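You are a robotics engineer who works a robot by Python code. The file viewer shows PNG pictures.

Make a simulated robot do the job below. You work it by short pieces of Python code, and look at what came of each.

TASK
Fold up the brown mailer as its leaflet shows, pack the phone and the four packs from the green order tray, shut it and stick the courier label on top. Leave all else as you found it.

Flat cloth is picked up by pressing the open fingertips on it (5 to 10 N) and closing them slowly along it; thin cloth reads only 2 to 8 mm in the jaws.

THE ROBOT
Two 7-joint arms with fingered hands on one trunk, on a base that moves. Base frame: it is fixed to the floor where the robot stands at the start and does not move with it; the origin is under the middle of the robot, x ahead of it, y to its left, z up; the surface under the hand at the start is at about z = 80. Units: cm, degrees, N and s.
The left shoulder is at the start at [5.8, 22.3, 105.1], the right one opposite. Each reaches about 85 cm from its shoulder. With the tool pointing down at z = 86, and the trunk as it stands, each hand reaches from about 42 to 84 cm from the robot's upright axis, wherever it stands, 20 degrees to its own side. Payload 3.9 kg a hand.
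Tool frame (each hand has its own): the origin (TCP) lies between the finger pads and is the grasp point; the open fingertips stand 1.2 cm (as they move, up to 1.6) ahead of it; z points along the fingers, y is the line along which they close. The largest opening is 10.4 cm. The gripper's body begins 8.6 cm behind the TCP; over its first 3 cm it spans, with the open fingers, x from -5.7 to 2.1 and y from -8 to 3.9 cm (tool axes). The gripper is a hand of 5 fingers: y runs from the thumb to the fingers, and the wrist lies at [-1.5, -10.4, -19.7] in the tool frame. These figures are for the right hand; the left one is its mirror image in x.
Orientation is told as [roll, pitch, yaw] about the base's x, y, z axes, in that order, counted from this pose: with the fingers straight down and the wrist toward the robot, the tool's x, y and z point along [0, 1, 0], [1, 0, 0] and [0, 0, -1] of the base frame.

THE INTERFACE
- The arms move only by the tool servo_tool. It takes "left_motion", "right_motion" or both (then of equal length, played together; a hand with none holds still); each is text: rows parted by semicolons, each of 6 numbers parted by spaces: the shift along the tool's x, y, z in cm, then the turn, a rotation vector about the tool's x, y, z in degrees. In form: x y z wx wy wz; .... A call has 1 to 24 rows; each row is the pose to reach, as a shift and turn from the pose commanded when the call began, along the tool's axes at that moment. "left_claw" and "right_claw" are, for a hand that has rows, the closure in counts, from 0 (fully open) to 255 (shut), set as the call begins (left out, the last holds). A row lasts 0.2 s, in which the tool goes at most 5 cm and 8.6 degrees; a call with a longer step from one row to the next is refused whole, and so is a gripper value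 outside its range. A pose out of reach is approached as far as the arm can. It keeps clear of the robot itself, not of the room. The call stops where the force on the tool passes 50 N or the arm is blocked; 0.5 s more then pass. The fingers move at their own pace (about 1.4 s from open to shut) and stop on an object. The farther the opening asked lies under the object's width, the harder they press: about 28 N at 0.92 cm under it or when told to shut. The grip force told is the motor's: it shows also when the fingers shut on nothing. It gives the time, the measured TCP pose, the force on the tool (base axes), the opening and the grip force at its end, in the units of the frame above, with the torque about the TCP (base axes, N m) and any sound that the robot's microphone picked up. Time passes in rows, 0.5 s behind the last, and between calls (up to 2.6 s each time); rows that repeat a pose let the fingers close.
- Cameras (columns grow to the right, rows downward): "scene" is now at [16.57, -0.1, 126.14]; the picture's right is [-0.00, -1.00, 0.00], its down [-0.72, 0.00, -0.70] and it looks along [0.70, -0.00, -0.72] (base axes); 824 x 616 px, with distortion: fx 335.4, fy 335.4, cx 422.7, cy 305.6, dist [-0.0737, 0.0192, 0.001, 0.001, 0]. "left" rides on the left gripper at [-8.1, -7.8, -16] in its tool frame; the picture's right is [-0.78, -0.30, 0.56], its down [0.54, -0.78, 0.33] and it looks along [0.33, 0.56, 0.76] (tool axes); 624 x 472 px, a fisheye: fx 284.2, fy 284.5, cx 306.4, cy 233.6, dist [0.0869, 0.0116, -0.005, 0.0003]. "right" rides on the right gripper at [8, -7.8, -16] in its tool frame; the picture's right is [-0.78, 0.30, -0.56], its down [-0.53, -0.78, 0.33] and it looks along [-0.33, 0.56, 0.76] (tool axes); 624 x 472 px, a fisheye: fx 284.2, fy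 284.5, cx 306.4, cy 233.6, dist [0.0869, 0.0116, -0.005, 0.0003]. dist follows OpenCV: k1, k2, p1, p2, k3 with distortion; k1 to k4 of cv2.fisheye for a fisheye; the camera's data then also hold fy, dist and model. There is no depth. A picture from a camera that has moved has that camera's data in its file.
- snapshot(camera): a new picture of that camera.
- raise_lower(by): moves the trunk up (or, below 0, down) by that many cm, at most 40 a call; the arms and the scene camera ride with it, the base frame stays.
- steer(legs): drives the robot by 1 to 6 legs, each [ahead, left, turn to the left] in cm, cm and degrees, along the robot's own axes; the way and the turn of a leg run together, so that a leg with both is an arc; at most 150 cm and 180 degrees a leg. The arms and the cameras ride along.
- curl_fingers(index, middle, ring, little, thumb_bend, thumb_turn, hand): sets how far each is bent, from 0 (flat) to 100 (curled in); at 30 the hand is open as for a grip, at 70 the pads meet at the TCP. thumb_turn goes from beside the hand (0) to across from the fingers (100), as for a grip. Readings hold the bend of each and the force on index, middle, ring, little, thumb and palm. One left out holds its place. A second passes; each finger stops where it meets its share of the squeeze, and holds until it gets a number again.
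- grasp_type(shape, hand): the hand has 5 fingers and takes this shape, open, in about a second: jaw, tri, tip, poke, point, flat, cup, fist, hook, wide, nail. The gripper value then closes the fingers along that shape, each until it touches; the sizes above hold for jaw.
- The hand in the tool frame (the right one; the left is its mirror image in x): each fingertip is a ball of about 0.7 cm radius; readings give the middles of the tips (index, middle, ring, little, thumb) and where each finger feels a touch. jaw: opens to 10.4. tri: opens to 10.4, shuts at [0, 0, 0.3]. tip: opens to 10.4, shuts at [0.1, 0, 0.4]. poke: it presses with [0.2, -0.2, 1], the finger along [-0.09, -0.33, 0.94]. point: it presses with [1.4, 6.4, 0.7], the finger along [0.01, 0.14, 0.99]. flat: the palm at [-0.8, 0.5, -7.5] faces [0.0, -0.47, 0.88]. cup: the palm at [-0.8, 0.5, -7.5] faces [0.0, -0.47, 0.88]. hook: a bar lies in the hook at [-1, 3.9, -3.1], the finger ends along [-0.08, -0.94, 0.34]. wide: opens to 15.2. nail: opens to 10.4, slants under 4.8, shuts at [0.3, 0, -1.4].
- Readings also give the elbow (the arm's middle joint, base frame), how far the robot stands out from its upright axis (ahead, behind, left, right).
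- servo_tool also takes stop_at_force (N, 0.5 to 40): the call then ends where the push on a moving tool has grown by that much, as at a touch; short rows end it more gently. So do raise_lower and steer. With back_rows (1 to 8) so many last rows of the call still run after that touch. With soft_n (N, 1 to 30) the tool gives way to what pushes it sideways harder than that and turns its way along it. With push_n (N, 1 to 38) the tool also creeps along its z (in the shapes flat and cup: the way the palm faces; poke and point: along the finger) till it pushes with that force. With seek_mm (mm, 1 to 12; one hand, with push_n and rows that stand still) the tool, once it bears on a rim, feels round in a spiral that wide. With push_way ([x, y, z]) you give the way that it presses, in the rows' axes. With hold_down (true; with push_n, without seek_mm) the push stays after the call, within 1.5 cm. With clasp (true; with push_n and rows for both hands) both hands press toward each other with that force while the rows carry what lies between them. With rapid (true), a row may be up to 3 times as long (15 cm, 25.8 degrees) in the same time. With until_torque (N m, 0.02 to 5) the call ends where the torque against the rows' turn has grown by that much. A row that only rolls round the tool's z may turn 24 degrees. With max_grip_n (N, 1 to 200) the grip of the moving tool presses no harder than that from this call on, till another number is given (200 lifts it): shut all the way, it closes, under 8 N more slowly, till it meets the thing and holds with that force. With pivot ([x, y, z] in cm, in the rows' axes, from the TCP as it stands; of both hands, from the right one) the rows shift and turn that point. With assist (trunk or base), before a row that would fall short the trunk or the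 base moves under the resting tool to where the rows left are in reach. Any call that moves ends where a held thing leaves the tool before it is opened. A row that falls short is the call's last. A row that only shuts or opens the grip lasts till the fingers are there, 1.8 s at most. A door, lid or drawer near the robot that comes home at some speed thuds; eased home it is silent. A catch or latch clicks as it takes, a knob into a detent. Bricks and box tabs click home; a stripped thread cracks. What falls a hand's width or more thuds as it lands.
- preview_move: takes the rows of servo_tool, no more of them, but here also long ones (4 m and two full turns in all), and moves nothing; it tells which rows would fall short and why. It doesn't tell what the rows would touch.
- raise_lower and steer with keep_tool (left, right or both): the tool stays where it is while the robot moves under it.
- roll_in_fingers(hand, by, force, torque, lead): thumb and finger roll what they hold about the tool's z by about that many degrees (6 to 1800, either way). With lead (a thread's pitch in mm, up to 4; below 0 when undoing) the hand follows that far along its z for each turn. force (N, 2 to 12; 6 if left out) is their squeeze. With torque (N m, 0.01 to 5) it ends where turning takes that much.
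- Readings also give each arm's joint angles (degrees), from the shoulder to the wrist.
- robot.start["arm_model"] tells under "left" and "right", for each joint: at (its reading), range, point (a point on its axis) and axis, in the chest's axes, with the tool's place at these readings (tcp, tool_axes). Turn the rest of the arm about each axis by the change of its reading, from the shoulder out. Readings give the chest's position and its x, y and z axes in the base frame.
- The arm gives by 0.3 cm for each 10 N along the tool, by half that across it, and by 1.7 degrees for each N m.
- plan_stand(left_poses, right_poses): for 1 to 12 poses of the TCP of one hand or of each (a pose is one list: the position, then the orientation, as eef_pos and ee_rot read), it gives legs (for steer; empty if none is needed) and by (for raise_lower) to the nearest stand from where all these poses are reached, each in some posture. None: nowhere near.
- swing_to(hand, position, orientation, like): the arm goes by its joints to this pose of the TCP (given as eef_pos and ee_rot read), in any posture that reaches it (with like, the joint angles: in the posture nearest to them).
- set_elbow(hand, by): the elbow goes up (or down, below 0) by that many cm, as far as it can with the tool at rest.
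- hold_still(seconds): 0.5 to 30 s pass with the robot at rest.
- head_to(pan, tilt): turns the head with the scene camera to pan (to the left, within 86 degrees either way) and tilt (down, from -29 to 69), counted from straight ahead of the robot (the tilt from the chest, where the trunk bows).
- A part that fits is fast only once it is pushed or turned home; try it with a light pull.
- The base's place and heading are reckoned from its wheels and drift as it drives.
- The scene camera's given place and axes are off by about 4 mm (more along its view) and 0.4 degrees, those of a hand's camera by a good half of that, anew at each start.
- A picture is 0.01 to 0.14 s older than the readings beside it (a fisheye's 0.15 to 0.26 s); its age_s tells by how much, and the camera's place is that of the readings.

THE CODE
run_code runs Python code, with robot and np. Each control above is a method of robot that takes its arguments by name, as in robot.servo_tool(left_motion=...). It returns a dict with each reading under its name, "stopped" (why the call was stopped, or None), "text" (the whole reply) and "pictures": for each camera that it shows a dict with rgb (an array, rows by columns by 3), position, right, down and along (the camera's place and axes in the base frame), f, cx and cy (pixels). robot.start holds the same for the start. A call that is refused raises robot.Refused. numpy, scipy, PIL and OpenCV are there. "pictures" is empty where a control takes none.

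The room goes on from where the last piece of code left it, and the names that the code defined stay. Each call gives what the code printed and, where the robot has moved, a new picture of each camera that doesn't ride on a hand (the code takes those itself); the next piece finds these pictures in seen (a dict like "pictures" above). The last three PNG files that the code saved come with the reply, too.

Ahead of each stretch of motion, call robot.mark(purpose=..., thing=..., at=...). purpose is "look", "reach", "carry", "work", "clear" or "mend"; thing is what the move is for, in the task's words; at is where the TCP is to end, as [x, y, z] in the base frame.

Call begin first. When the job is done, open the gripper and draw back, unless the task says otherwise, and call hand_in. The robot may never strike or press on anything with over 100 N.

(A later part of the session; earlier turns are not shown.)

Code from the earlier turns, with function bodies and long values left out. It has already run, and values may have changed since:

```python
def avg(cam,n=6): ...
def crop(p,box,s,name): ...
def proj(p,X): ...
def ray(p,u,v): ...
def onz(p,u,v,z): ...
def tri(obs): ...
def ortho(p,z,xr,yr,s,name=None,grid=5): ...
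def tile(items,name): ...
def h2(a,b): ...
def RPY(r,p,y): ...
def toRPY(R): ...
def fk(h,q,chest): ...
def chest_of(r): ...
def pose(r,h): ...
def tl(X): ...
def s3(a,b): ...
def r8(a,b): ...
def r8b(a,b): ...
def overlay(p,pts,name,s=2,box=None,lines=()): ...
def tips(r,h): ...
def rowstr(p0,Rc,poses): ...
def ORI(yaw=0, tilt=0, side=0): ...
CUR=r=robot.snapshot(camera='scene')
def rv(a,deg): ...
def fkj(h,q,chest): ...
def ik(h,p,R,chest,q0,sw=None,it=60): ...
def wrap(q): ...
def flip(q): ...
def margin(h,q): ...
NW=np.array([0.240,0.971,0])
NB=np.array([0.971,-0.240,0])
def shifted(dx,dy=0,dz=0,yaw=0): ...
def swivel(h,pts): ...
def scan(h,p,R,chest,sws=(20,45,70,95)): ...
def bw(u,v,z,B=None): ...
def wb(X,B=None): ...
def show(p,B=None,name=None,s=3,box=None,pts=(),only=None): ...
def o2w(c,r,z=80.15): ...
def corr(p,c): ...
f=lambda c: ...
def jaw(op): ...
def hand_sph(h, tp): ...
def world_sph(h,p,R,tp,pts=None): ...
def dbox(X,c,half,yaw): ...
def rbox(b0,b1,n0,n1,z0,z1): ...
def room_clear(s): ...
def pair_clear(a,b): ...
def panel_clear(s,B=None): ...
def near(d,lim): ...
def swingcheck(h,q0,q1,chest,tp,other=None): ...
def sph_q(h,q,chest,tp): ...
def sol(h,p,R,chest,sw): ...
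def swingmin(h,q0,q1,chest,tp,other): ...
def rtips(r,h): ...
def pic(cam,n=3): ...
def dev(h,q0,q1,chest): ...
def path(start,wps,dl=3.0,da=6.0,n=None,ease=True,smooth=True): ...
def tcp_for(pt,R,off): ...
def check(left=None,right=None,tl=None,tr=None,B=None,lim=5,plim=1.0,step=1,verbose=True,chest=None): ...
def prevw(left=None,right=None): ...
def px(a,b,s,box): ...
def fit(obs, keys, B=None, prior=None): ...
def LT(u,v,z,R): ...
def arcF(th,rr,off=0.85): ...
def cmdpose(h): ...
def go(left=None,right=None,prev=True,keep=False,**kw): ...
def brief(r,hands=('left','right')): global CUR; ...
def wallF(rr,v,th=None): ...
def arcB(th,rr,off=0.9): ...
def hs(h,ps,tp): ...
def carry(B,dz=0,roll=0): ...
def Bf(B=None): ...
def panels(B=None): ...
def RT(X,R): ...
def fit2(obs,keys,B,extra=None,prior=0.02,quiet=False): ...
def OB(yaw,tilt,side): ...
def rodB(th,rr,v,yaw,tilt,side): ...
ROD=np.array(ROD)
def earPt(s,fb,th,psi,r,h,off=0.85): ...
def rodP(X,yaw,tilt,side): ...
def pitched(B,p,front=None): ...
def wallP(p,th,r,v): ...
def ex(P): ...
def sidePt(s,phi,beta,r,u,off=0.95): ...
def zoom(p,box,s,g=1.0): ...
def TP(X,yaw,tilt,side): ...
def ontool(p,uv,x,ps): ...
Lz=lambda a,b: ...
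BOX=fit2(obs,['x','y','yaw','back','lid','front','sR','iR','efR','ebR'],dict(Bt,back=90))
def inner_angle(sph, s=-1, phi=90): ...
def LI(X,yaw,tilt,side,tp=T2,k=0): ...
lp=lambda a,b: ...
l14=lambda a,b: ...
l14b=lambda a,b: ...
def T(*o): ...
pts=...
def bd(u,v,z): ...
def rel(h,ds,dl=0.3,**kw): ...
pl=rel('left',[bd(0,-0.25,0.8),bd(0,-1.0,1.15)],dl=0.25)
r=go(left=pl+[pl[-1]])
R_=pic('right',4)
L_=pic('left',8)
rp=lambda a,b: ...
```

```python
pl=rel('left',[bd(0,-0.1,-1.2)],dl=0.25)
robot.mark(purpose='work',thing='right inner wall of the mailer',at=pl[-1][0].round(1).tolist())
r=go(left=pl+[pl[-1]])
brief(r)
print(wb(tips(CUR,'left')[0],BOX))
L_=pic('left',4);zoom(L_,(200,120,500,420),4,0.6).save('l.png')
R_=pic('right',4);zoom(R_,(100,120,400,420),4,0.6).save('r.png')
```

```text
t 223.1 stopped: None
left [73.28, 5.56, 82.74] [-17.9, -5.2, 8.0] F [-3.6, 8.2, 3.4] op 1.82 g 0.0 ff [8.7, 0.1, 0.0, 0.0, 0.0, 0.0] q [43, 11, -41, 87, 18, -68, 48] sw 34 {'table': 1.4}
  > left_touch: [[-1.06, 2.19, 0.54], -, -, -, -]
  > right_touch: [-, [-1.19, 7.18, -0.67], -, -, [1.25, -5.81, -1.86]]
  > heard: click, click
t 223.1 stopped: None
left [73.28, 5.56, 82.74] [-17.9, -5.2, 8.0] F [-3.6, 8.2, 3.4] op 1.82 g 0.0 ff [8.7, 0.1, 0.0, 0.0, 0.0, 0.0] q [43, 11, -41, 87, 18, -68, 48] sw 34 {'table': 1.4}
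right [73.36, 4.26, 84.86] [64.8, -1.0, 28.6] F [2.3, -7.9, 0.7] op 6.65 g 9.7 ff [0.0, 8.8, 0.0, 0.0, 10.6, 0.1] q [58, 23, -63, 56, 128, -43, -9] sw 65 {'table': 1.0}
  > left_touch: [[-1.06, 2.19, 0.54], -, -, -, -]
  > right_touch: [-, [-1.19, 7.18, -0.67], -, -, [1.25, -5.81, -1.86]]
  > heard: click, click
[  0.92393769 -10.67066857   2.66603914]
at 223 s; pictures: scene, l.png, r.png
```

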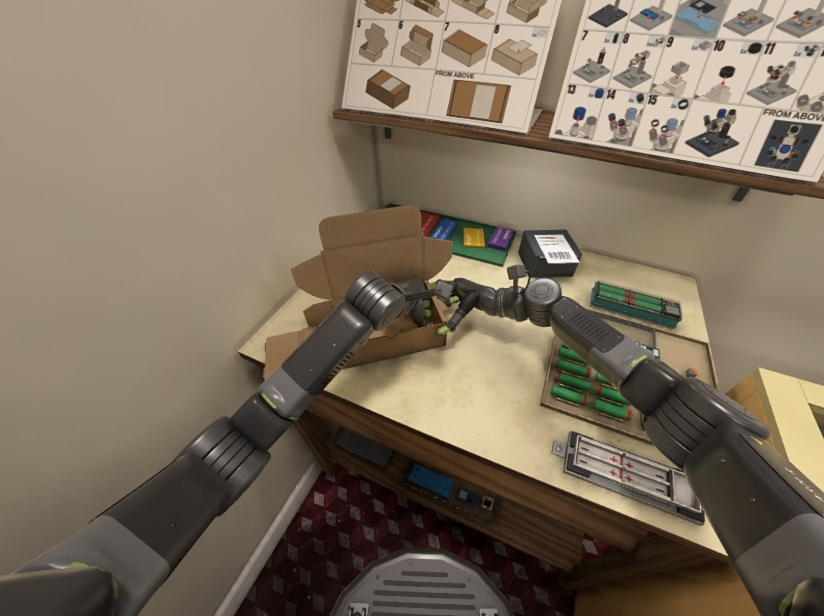

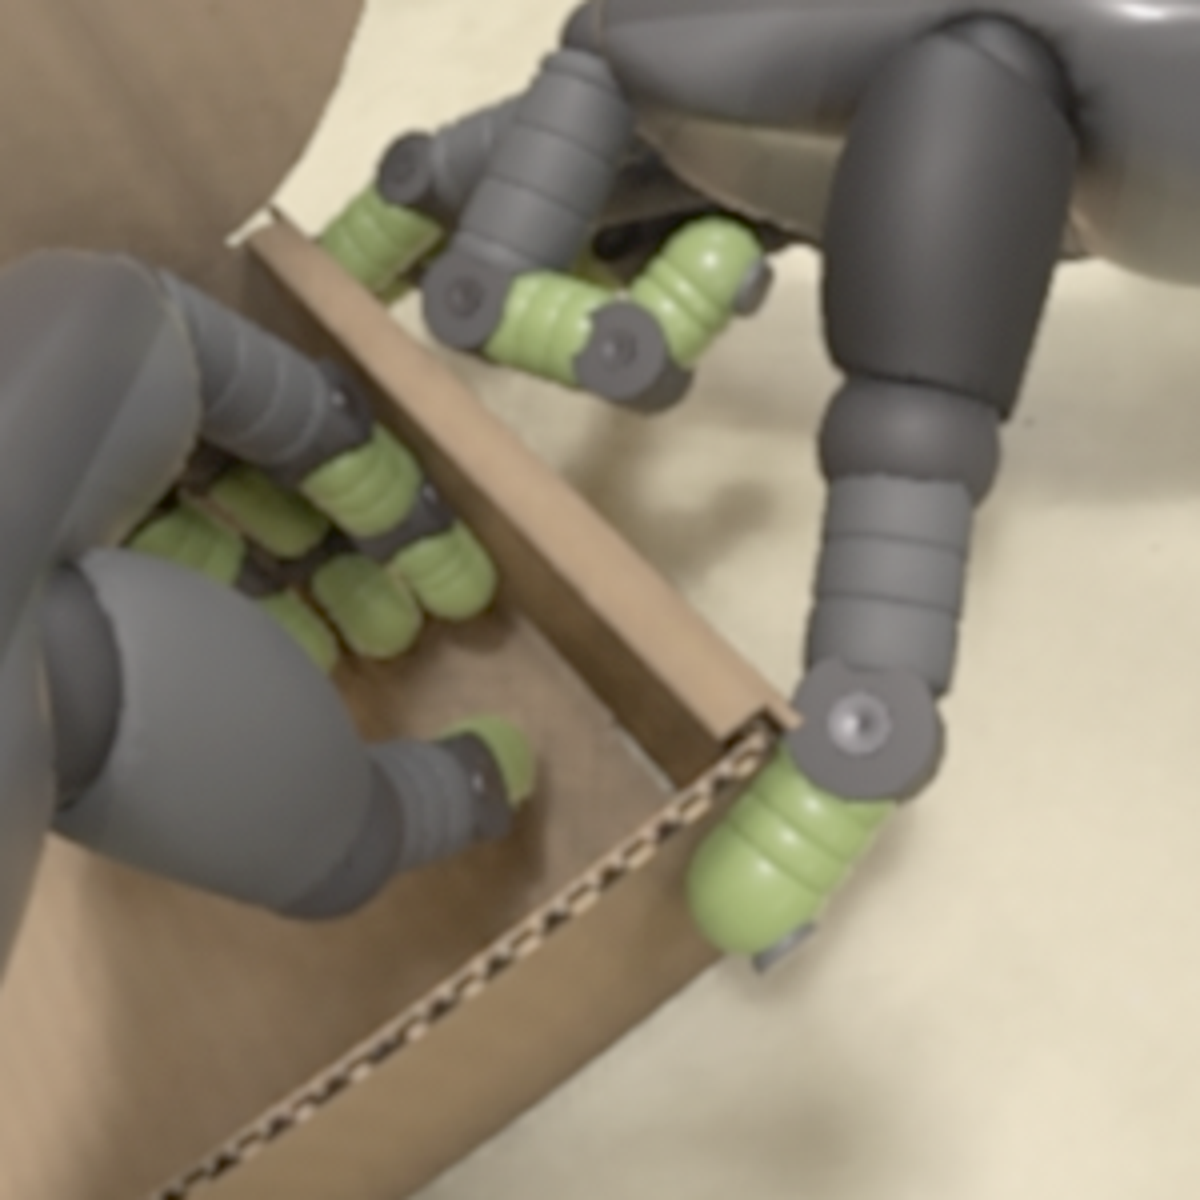

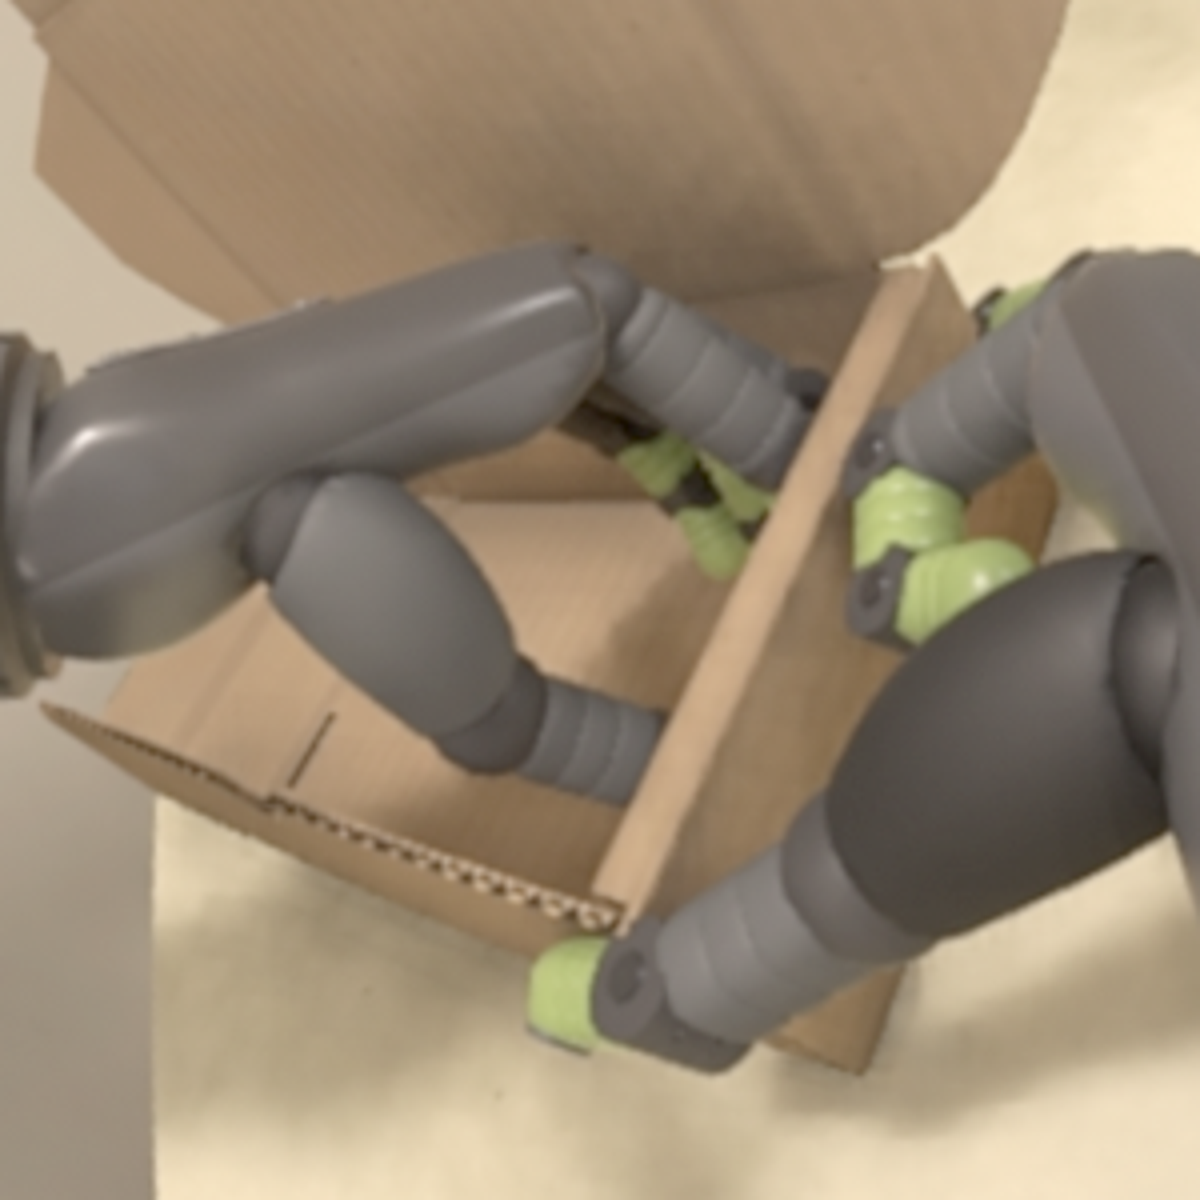

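```python
import linecache
ks=sorted([k for k in linecache.cache if k.startswith('code')],key=lambda s:int(s[4:]))
print(ks[0],ks[-1],len(ks))
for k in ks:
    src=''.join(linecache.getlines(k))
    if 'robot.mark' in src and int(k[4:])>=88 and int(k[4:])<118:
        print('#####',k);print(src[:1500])
```

```text
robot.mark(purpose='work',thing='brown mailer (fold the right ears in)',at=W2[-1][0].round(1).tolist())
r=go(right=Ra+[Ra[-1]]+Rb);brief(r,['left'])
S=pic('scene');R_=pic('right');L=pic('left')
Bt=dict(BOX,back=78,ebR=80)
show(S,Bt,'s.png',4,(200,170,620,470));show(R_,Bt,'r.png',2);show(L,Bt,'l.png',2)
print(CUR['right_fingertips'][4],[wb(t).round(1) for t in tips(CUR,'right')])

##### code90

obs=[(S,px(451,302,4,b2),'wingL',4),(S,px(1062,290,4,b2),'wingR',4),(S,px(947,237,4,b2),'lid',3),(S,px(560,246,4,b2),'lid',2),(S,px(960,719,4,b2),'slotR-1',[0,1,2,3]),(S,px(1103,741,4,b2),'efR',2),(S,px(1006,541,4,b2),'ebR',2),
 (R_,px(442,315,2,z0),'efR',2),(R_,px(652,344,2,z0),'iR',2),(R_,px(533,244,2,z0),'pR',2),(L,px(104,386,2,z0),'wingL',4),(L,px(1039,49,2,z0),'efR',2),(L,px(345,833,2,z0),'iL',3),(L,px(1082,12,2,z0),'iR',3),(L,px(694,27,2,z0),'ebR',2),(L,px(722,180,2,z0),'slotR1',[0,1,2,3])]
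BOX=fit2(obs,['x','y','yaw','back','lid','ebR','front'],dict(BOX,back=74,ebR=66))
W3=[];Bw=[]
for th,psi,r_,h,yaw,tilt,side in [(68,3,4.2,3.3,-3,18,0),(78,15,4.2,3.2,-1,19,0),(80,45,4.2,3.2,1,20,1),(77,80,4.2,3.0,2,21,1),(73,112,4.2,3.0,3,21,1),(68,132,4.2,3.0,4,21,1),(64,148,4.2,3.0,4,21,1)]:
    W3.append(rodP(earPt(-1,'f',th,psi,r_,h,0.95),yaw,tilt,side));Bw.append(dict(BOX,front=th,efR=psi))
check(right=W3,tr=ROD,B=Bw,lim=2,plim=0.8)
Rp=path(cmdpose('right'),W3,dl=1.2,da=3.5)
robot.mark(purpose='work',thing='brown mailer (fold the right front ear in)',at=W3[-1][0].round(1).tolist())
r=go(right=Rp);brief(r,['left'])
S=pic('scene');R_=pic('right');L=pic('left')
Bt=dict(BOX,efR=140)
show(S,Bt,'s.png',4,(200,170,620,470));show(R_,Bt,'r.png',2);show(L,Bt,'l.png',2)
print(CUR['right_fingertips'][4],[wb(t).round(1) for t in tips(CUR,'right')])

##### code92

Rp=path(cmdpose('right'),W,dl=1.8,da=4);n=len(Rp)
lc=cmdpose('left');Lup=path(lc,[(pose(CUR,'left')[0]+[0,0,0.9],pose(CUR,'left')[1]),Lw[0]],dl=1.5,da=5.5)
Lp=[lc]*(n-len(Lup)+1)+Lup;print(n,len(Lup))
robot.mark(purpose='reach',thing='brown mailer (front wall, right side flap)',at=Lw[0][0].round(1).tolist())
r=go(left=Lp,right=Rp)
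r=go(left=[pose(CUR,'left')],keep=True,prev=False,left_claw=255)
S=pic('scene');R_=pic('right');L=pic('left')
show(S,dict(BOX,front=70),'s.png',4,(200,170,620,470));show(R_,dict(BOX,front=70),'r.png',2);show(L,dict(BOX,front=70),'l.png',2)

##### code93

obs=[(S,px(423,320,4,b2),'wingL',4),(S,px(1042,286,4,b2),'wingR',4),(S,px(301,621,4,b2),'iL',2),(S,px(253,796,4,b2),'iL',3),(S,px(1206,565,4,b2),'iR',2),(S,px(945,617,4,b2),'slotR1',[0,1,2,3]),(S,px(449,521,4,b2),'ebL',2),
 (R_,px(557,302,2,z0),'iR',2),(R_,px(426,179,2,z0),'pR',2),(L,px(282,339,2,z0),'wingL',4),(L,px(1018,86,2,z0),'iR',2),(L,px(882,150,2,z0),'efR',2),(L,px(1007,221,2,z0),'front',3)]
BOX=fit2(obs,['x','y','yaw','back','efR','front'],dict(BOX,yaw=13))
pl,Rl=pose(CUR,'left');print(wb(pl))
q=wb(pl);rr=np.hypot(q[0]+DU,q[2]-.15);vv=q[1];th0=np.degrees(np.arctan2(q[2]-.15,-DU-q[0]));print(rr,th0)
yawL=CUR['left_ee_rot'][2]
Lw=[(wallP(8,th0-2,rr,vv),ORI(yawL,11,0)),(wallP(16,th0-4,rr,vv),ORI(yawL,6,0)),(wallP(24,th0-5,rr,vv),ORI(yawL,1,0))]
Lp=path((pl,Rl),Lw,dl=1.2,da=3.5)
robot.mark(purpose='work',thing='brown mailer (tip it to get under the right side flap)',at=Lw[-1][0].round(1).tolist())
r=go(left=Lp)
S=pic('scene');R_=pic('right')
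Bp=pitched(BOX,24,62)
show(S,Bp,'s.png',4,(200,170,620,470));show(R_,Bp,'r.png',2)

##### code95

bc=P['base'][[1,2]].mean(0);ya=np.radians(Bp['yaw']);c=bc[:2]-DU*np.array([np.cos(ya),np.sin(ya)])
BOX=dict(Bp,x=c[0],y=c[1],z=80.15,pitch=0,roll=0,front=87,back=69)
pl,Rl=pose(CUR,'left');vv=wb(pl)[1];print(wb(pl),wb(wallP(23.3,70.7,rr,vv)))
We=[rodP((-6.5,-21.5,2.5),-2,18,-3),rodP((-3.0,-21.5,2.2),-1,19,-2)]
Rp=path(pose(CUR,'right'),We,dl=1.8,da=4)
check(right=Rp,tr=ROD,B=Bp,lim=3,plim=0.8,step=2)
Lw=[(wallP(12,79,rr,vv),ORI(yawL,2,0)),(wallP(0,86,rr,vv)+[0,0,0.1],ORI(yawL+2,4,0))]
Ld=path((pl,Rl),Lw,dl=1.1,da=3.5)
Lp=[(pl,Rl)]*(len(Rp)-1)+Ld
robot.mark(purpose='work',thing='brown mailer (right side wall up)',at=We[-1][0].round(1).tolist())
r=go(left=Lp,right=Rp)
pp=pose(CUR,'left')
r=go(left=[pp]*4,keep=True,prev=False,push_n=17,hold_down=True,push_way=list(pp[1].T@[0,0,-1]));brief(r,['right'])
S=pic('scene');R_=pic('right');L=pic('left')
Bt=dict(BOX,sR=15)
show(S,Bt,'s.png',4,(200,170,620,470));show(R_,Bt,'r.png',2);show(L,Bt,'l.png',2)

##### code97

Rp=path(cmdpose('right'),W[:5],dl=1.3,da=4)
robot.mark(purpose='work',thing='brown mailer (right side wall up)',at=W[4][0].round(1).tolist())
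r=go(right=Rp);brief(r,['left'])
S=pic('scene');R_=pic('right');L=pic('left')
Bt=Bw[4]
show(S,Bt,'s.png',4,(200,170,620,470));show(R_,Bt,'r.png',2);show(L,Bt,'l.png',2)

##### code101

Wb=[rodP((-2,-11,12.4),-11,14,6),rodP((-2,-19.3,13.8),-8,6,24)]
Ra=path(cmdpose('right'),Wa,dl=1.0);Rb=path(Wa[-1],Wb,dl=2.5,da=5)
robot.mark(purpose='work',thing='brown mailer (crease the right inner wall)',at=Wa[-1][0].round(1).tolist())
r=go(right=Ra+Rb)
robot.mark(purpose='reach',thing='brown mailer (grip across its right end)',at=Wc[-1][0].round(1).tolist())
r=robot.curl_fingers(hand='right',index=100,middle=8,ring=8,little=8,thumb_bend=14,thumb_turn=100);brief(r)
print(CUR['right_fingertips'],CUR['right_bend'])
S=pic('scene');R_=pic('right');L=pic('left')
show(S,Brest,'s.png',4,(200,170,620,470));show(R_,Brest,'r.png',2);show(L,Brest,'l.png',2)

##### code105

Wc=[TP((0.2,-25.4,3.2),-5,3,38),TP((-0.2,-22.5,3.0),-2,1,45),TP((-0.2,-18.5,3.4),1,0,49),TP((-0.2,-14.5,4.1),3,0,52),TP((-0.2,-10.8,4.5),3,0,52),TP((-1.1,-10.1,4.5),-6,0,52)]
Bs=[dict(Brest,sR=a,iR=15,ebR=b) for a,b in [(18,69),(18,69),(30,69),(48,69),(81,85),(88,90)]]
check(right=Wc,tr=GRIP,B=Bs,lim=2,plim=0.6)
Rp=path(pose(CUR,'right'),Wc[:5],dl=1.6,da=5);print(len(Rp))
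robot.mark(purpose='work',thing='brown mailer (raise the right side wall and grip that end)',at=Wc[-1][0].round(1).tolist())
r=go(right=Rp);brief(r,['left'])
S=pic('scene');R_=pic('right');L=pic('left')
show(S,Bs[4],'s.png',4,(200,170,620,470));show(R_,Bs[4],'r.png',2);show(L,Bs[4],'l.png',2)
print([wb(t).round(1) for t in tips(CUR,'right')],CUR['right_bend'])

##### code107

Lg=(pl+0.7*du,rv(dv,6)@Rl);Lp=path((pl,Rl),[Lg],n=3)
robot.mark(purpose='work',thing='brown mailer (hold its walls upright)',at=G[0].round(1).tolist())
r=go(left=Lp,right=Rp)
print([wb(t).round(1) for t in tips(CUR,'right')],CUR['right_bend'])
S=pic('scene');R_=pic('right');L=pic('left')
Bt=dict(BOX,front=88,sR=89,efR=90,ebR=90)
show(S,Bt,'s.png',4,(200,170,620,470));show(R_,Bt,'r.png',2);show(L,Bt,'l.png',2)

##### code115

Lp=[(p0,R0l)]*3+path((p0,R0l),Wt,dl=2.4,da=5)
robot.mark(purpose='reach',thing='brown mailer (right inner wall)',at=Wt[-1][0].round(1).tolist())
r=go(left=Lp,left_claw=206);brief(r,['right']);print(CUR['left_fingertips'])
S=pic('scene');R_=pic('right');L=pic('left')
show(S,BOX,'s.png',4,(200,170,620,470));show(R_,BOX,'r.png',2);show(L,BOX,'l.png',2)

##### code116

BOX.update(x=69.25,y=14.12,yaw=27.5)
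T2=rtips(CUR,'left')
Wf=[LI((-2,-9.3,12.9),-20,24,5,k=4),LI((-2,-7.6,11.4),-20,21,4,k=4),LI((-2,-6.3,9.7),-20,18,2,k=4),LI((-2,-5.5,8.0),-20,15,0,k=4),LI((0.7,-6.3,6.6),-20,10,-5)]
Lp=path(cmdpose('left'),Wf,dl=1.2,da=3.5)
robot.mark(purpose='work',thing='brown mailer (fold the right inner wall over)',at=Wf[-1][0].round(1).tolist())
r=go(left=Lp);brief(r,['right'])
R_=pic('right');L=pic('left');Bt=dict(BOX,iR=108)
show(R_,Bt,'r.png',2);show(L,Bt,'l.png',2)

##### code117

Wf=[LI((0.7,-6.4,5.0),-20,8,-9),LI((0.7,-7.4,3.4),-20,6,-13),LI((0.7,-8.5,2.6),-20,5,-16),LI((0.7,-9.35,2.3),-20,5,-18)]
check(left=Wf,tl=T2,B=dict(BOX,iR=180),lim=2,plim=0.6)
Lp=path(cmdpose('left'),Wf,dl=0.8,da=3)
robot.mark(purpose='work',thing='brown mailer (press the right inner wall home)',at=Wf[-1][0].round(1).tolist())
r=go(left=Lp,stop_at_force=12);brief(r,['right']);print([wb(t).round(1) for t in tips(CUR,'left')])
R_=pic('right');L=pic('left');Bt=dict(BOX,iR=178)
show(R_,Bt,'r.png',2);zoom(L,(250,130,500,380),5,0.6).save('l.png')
at 223 s; pictures: none, as the robot has not moved
```

```python
S=pic('scene',4);R_=pic('right',4);L=pic('left',4)
Bt=dict(BOX,iR=180,yaw=26.5);o=bw(0,-0.95,0);Bt['x'],Bt['y']=o[0],o[1]
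show(S,Bt,'s.png',4,(200,170,620,470));show(R_,Bt,'r.png',2);show(L,Bt,'l.png',2)
```

```text
at 223 s; pictures: s.png, r.png, l.png
```

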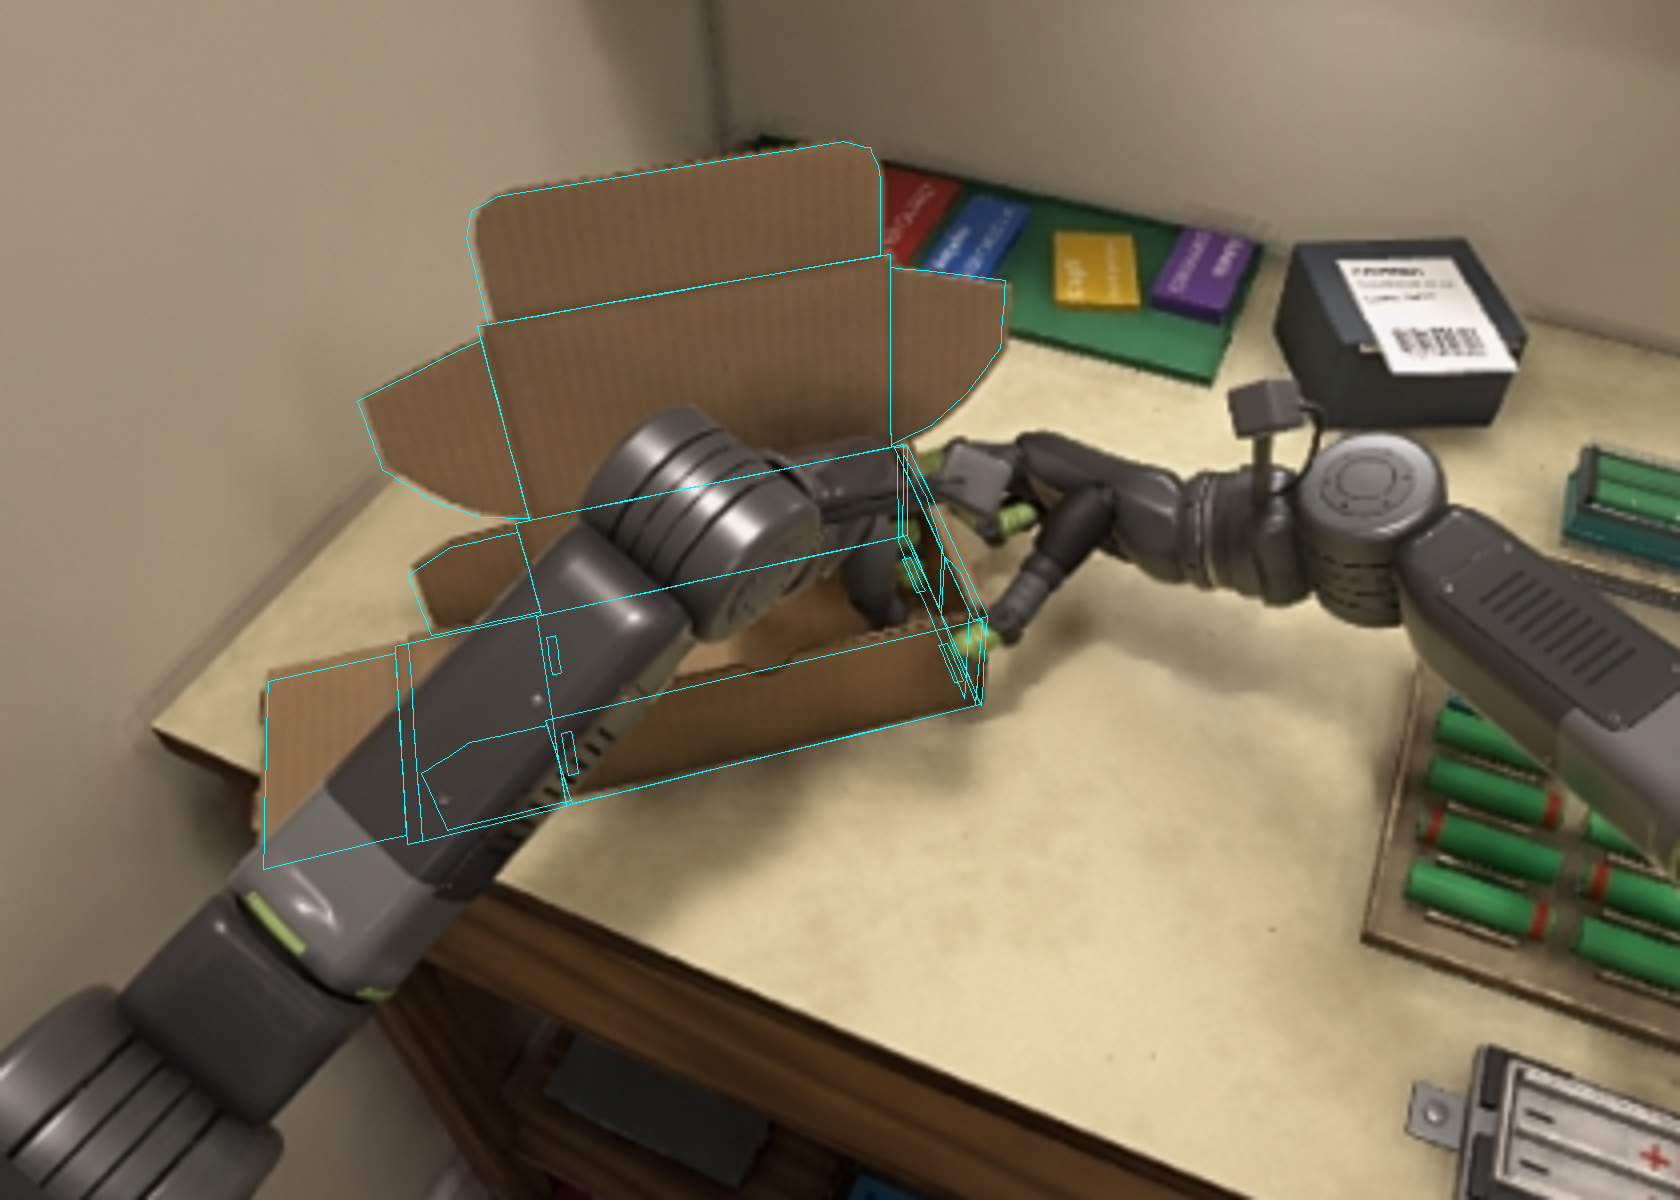

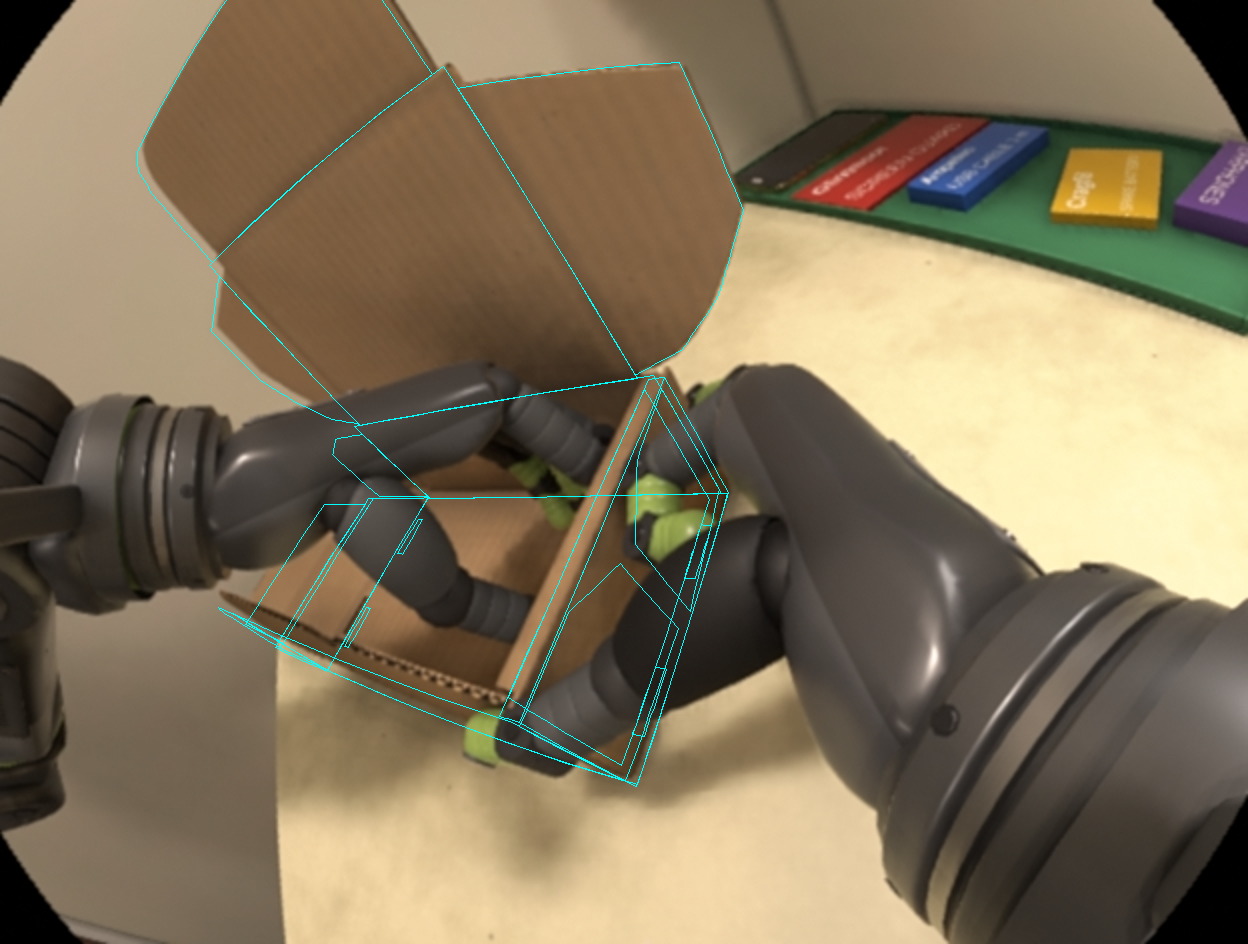

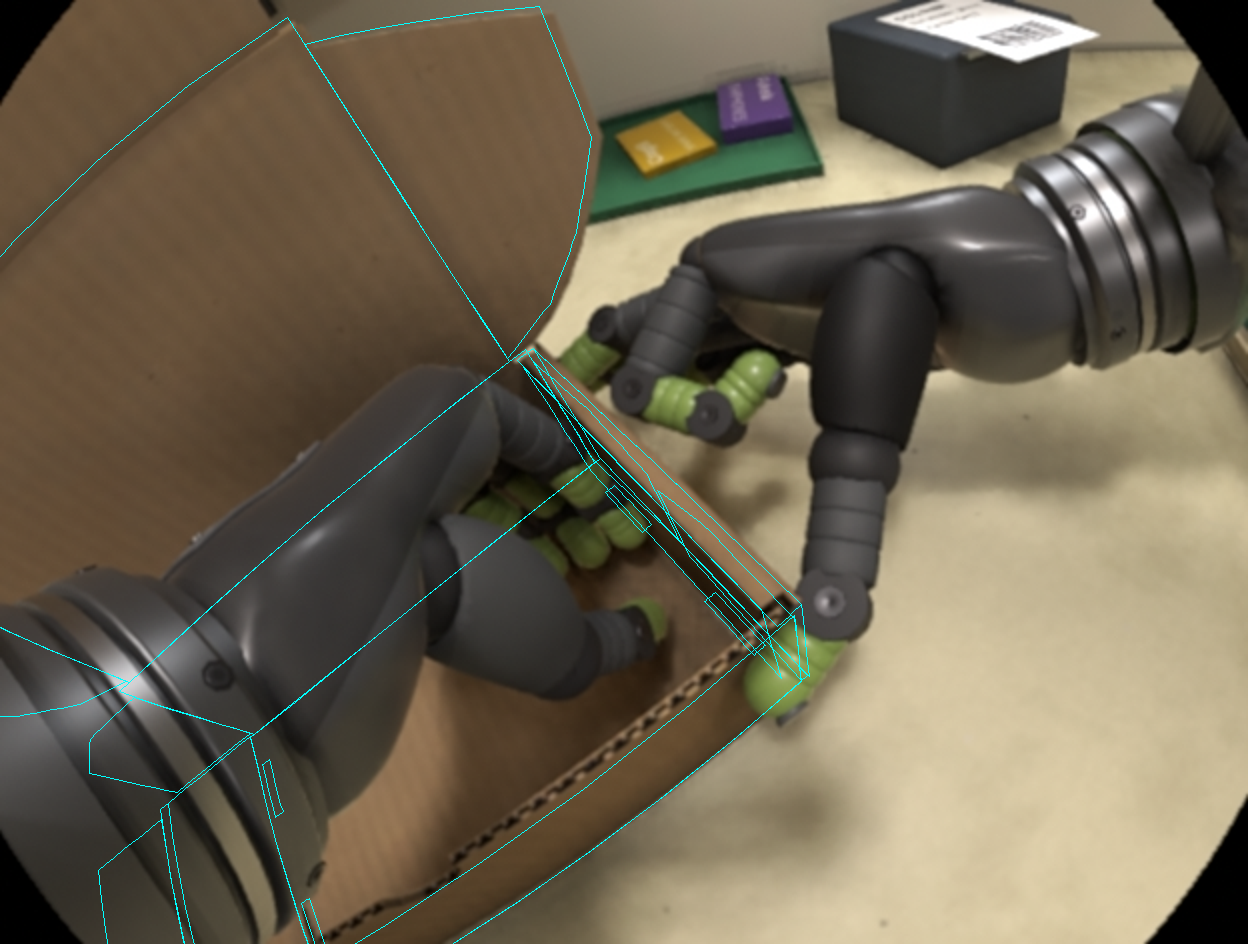

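```python
BOX=dict(Bt,front=91,back=90,lid=0,efR=90,ebR=90,sR=90,wingR=0)
B0=dict(BOX)
def follow(ps,Ba,Bb):
    Rz=rv([0,0,1],Bb['yaw']-Ba['yaw']);a=np.array([Ba['x'],Ba['y'],0]);b=np.array([Bb['x'],Bb['y'],0])
    return (Rz@(ps[0]-a)+b,Rz@ps[1])
MX=np.array([-1,1,1.])
def rodL(X,yaw,tilt,side):
    R=OB(yaw,tilt,side);return (tcp_for(bw(*X),R,ROD[4]*MX),R)
def ear_seq():
    W=[];Bw=[]
    for X,yaw,tilt in [((8.2,18.5,5.0),2,24)]:
        W.append(rodL(X,yaw,tilt,-1));Bw.append(dict(BOX))
    for th,psi,r_,h,yaw,tilt,side in [(90,2,4.3,3.4,2,22,-1),(90,45,4.3,3.2,4,22,-1),(90,80,4.3,3.0,6,22,-1),(90,112,4.3,3.0,8,22,-1),(90,150,4.3,3.0,10,22,-1)]:
        W.append(rodL(earPt(1,'b',th,psi,r_,h,0.95),yaw,tilt,side));Bw.append(dict(BOX,ebL=psi))
    for X,yaw in [((2.3,11.5,4.0),7),((-2,16.5,4.0),3),((-7,18.3,3.9),0)]:
        W.append(rodL(X,yaw,22,-1));Bw.append(dict(BOX,ebL=84))
    for th,psi,r_,h,yaw,tilt,side in [(90,0,4.2,3.3,3,19,0),(90,45,4.2,3.2,-1,20,-1),(90,80,4.2,3.0,-2,21,-1),(90,112,4.2,3.0,-3,21,-1),(90,150,4.2,3.0,-4,21,-1)]:
        W.append(rodL(earPt(1,'f',th,psi,r_,h,0.95),yaw,tilt,side));Bw.append(dict(BOX,ebL=84,efL=psi))
    return W,Bw
rc=pose(CUR,'right')
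for x,y,yaw in [(71,2,-5),(69,0,-10)]:
    BOX=dict(B0,x=x,y=y,yaw=yaw);print('====',x,y,yaw,'NB,NW',np.array([x,y,0])@NB,np.array([x,y,0])@NW)
    rg=follow(rc,B0,BOX);W,Bw=ear_seq()
    check(left=W,right=[rg]*len(W),tl=ROD,B=Bw,lim=3.5,plim=0.7)
BOX=dict(B0)
```

```text
==== 71 2 -5 NB,NW 68.461 18.982
0  l:[86.8 29.7 80. ] {'wallL': 0.7}{} r:[69.4 -7.6 84.9] {'table': 1.0, 'cab': -3.2, 'batt': 0.9, 'jig': 2.6}{'front': (-0.4, 29), 'back': (-0.4, 8), 'efR': (-0.4, 29), 'ebR': (-0.4, 8), 'sR': (-0.7, 8), 'pR': (-0.4, 30), 'iR': (0.1, 29)} pair 27.1
1  l:[85.3 26.1 78.4] {'table': 2.8}{'ebL': (-0.4, 30)} r:[69.4 -7.6 84.9] {'table': 1.0, 'cab': -3.2, 'batt': 0.9, 'jig': 2.6}{'front': (-0.4, 29), 'back': (-0.4, 8), 'efR': (-0.4, 29), 'ebR': (-0.4, 8), 'sR': (-0.7, 8), 'pR': (-0.4, 30), 'iR': (0.1, 29)} pair 23.3
2  l:[81.8 26.  78.2] {'table': 2.6}{'ebL': (0.1, 28)} r:[69.4 -7.6 84.9] {'table': 1.0, 'cab': -3.2, 'batt': 0.9, 'jig': 2.6}{'front': (-0.4, 29), 'back': (-0.4, 8), 'efR': (-0.4, 29), 'ebR': (-0.4, 8), 'sR': (-0.7, 8), 'pR': (-0.4, 30), 'iR': (0.1, 29)} pair 22.5
3  l:[79.6 24.3 78. ] {'table': 2.4}{'ebL': (0.1, 28)} r:[69.4 -7.6 84.9] {'table': 1.0, 'cab': -3.2, 'batt': 0.9, 'jig': 2.6}{'front': (-0.4, 29), 'back': (-0.4, 8), 'efR': (-0.4, 29), 'ebR': (-0.4, 8), 'sR': (-0.7, 8), 'pR': (-0.4, 30), 'iR': (0.1, 29)} pair 20.1
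4  l:[78.7 22.1 78. ] {'table': 2.4}{'ebL': (0.1, 28)} r:[69.4 -7.6 84.9] {'table': 1.0, 'cab': -3.2, 'batt': 0.9, 'jig': 2.6}{'front': (-0.4, 29), 'back': (-0.4, 8), 'efR': (-0.4, 29), 'ebR': (-0.4, 8), 'sR': (-0.7, 8), 'pR': (-0.4, 30), 'iR': (0.1, 29)} pair 17.4
5  l:[79.5 19.6 78. ] {'table': 2.4}{'efL': (0.6, 46), 'ebL': (0.1, 28)} r:[69.4 -7.6 84.9] {'table': 1.0, 'cab': -3.2, 'batt': 0.9, 'jig': 2.6}{'front': (-0.4, 29), 'back': (-0.4, 8), 'efR': (-0.4, 29), 'ebR': (-0.4, 8), 'sR': (-0.7, 8), 'pR': (-0.4, 30), 'iR': (0.1, 29)} pair 14.7
6  l:[79.3 23.7 78.8] {'table': 3.2}{'ebL': (-0.3, 28)} r:[69.4 -7.6 84.9] {'table': 1.0, 'cab': -3.2, 'batt': 0.9, 'jig': 2.6}{'front': (-0.4, 29), 'back': (-0.4, 8), 'efR': (-0.4, 29), 'ebR': (-0.4, 8), 'sR': (-0.7, 8), 'pR': (-0.4, 30), 'iR': (0.1, 29)} pair 19.5
7  l:[76.1 28.7 78.8] {'table': 3.2}{} r:[69.4 -7.6 84.9] {'table': 1.0, 'cab': -3.2, 'batt': 0.9, 'jig': 2.6}{'front': (-0.4, 29), 'back': (-0.4, 8), 'efR': (-0.4, 29), 'ebR': (-0.4, 8), 'sR': (-0.7, 8), 'pR': (-0.4, 30), 'iR': (0.1, 29)} pair 25.1
8  l:[71.8 30.6 78.7] {'table': 3.2}{} r:[69.4 -7.6 84.9] {'table': 1.0, 'cab': -3.2, 'batt': 0.9, 'jig': 2.6}{'front': (-0.4, 29), 'back': (-0.4, 8), 'efR': (-0.4, 29), 'ebR': (-0.4, 8), 'sR': (-0.7, 8), 'pR': (-0.4, 30), 'iR': (0.1, 29)} pair 26.4
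9  l:[70.3 27.5 78.2] {'table': 2.7}{'efL': (0.2, 28)} r:[69.4 -7.6 84.9] {'table': 1.0, 'cab': -3.2, 'batt': 0.9, 'jig': 2.6}{'front': (-0.4, 29), 'back': (-0.4, 8), 'efR': (-0.4, 29), 'ebR': (-0.4, 8), 'sR': (-0.7, 8), 'pR': (-0.4, 30), 'iR': (0.1, 29)} pair 22.8
10  l:[74.3 26.1 78. ] {'table': 2.6}{'efL': (0.1, 28)} r:[69.4 -7.6 84.9] {'table': 1.0, 'cab': -3.2, 'batt': 0.9, 'jig': 2.6}{'front': (-0.4, 29), 'back': (-0.4, 8), 'efR': (-0.4, 29), 'ebR': (-0.4, 8), 'sR': (-0.7, 8), 'pR': (-0.4, 30), 'iR': (0.1, 29)} pair 22.5
11  l:[76.1 23.9 77.9] {'table': 2.4}{'efL': (0.1, 28)} r:[69.4 -7.6 84.9] {'table': 1.0, 'cab': -3.2, 'batt': 0.9, 'jig': 2.6}{'front': (-0.4, 29), 'back': (-0.4, 8), 'efR': (-0.4, 29), 'ebR': (-0.4, 8), 'sR': (-0.7, 8), 'pR': (-0.4, 30), 'iR': (0.1, 29)} pair 20.9
12  l:[76.3 21.4 77.9] {'table': 2.4}{'efL': (0.1, 28)} r:[69.4 -7.6 84.9] {'table': 1.0, 'cab': -3.2, 'batt': 0.9, 'jig': 2.6}{'front': (-0.4, 29), 'back': (-0.4, 8), 'efR': (-0.4, 29), 'ebR': (-0.4, 8), 'sR': (-0.7, 8), 'pR': (-0.4, 30), 'iR': (0.1, 29)} pair 18.7
13  l:[74.9 18.9 77.9] {'table': 2.4}{'efL': (0.1, 28)} r:[69.4 -7.6 84.9] {'table': 1.0, 'cab': -3.2, 'batt': 0.9, 'jig': 2.6}{'front': (-0.4, 29), 'back': (-0.4, 8), 'efR': (-0.4, 29), 'ebR': (-0.4, 8), 'sR': (-0.7, 8), 'pR': (-0.4, 30), 'iR': (0.1, 29)} pair 16.0
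==== 69 0 -10 NB,NW 66.999 16.56
0  l:[87.2 26.2 80. ] {}{} r:[66.6 -9.4 84.9] {'table': 1.0, 'cab': -3.7, 'batt': 0.0, 'jig': 2.5}{'front': (-0.4, 29), 'back': (-0.4, 8), 'efR': (-0.4, 29), 'ebR': (-0.4, 8), 'sR': (-0.7, 8), 'pR': (-0.4, 30), 'iR': (0.1, 29)} pair 27.1
1  l:[85.4 22.8 78.4] {'table': 2.8}{'ebL': (-0.4, 30)} r:[66.6 -9.4 84.9] {'table': 1.0, 'cab': -3.7, 'batt': 0.0, 'jig': 2.5}{'front': (-0.4, 29), 'back': (-0.4, 8), 'efR': (-0.4, 29), 'ebR': (-0.4, 8), 'sR': (-0.7, 8), 'pR': (-0.4, 30), 'iR': (0.1, 29)} pair 23.3
2  l:[81.8 22.9 78.2] {'table': 2.6}{'ebL': (0.1, 28)} r:[66.6 -9.4 84.9] {'table': 1.0, 'cab': -3.7, 'batt': 0.0, 'jig': 2.5}{'front': (-0.4, 29), 'back': (-0.4, 8), 'efR': (-0.4, 29), 'ebR': (-0.4, 8), 'sR': (-0.7, 8), 'pR': (-0.4, 30), 'iR': (0.1, 29)} pair 22.5
3  l:[79.5 21.5 78. ] {'table': 2.4}{'ebL': (0.1, 28)} r:[66.6 -9.4 84.9] {'table': 1.0, 'cab': -3.7, 'batt': 0.0, 'jig': 2.5}{'front': (-0.4, 29), 'back': (-0.4, 8), 'efR': (-0.4, 29), 'ebR': (-0.4, 8), 'sR': (-0.7, 8), 'pR': (-0.4, 30), 'iR': (0.1, 29)} pair 20.1
4  l:[78.4 19.3 78. ] {'table': 2.4}{'ebL': (0.1, 28)} r:[66.6 -9.4 84.9] {'table': 1.0, 'cab': -3.7, 'batt': 0.0, 'jig': 2.5}{'front': (-0.4, 29), 'back': (-0.4, 8), 'efR': (-0.4, 29), 'ebR': (-0.4, 8), 'sR': (-0.7, 8), 'pR': (-0.4, 30), 'iR': (0.1, 29)} pair 17.4
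5  l:[79.  16.8 78. ] {'table': 2.4}{'efL': (0.6, 46), 'ebL': (0.1, 28)} r:[66.6 -9.4 84.9] {'table': 1.0, 'cab': -3.7, 'batt': 0.0, 'jig': 2.5}{'front': (-0.4, 29), 'back': (-0.4, 8), 'efR': (-0.4, 29), 'ebR': (-0.4, 8), 'sR': (-0.7, 8), 'pR': (-0.4, 30), 'iR': (0.1, 29)} pair 14.7
6  l:[79.1 20.9 78.8] {'table': 3.2}{'ebL': (-0.3, 28)} r:[66.6 -9.4 84.9] {'table': 1.0, 'cab': -3.7, 'batt': 0.0, 'jig': 2.5}{'front': (-0.4, 29), 'back': (-0.4, 8), 'efR': (-0.4, 29), 'ebR': (-0.4, 8), 'sR': (-0.7, 8), 'pR': (-0.4, 30), 'iR': (0.1, 29)} pair 19.5
7  l:[76.4 26.2 78.8] {'table': 3.2}{} r:[66.6 -9.4 84.9] {'table': 1.0, 'cab': -3.7, 'batt': 0.0, 'jig': 2.5}{'front': (-0.4, 29), 'back': (-0.4, 8), 'efR': (-0.4, 29), 'ebR': (-0.4, 8), 'sR': (-0.7, 8), 'pR': (-0.4, 30), 'iR': (0.1, 29)} pair 25.1
8  l:[72.3 28.4 78.7] {'table': 3.2}{} r:[66.6 -9.4 84.9] {'table': 1.0, 'cab': -3.7, 'batt': 0.0, 'jig': 2.5}{'front': (-0.4, 29), 'back': (-0.4, 8), 'efR': (-0.4, 29), 'ebR': (-0.4, 8), 'sR': (-0.7, 8), 'pR': (-0.4, 30), 'iR': (0.1, 29)} pair 26.4
9  l:[70.5 25.5 78.2] {'table': 2.7}{'efL': (0.2, 28)} r:[66.6 -9.4 84.9] {'table': 1.0, 'cab': -3.7, 'batt': 0.0, 'jig': 2.5}{'front': (-0.4, 29), 'back': (-0.4, 8), 'efR': (-0.4, 29), 'ebR': (-0.4, 8), 'sR': (-0.7, 8), 'pR': (-0.4, 30), 'iR': (0.1, 29)} pair 22.8
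10  l:[74.4 23.7 78. ] {'table': 2.6}{'efL': (0.1, 28)} r:[66.6 -9.4 84.9] {'table': 1.0, 'cab': -3.7, 'batt': 0.0, 'jig': 2.5}{'front': (-0.4, 29), 'back': (-0.4, 8), 'efR': (-0.4, 29), 'ebR': (-0.4, 8), 'sR': (-0.7, 8), 'pR': (-0.4, 30), 'iR': (0.1, 29)} pair 22.5
11  l:[75.9 21.4 77.9] {'table': 2.4}{'efL': (0.1, 28)} r:[66.6 -9.4 84.9] {'table': 1.0, 'cab': -3.7, 'batt': 0.0, 'jig': 2.5}{'front': (-0.4, 29), 'back': (-0.4, 8), 'efR': (-0.4, 29), 'ebR': (-0.4, 8), 'sR': (-0.7, 8), 'pR': (-0.4, 30), 'iR': (0.1, 29)} pair 20.9
12  l:[76.  18.9 77.9] {'table': 2.4}{'efL': (0.1, 28)} r:[66.6 -9.4 84.9] {'table': 1.0, 'cab': -3.7, 'batt': 0.0, 'jig': 2.5}{'front': (-0.4, 29), 'back': (-0.4, 8), 'efR': (-0.4, 29), 'ebR': (-0.4, 8), 'sR': (-0.7, 8), 'pR': (-0.4, 30), 'iR': (0.1, 29)} pair 18.7
13  l:[74.4 16.5 77.9] {'table': 2.4}{'efL': (0.1, 28)} r:[66.6 -9.4 84.9] {'table': 1.0, 'cab': -3.7, 'batt': 0.0, 'jig': 2.5}{'front': (-0.4, 29), 'back': (-0.4, 8), 'efR': (-0.4, 29), 'ebR': (-0.4, 8), 'sR': (-0.7, 8), 'pR': (-0.4, 30), 'iR': (0.1, 29)} pair 16.0
at 223 s; pictures: none, as the robot has not moved
```

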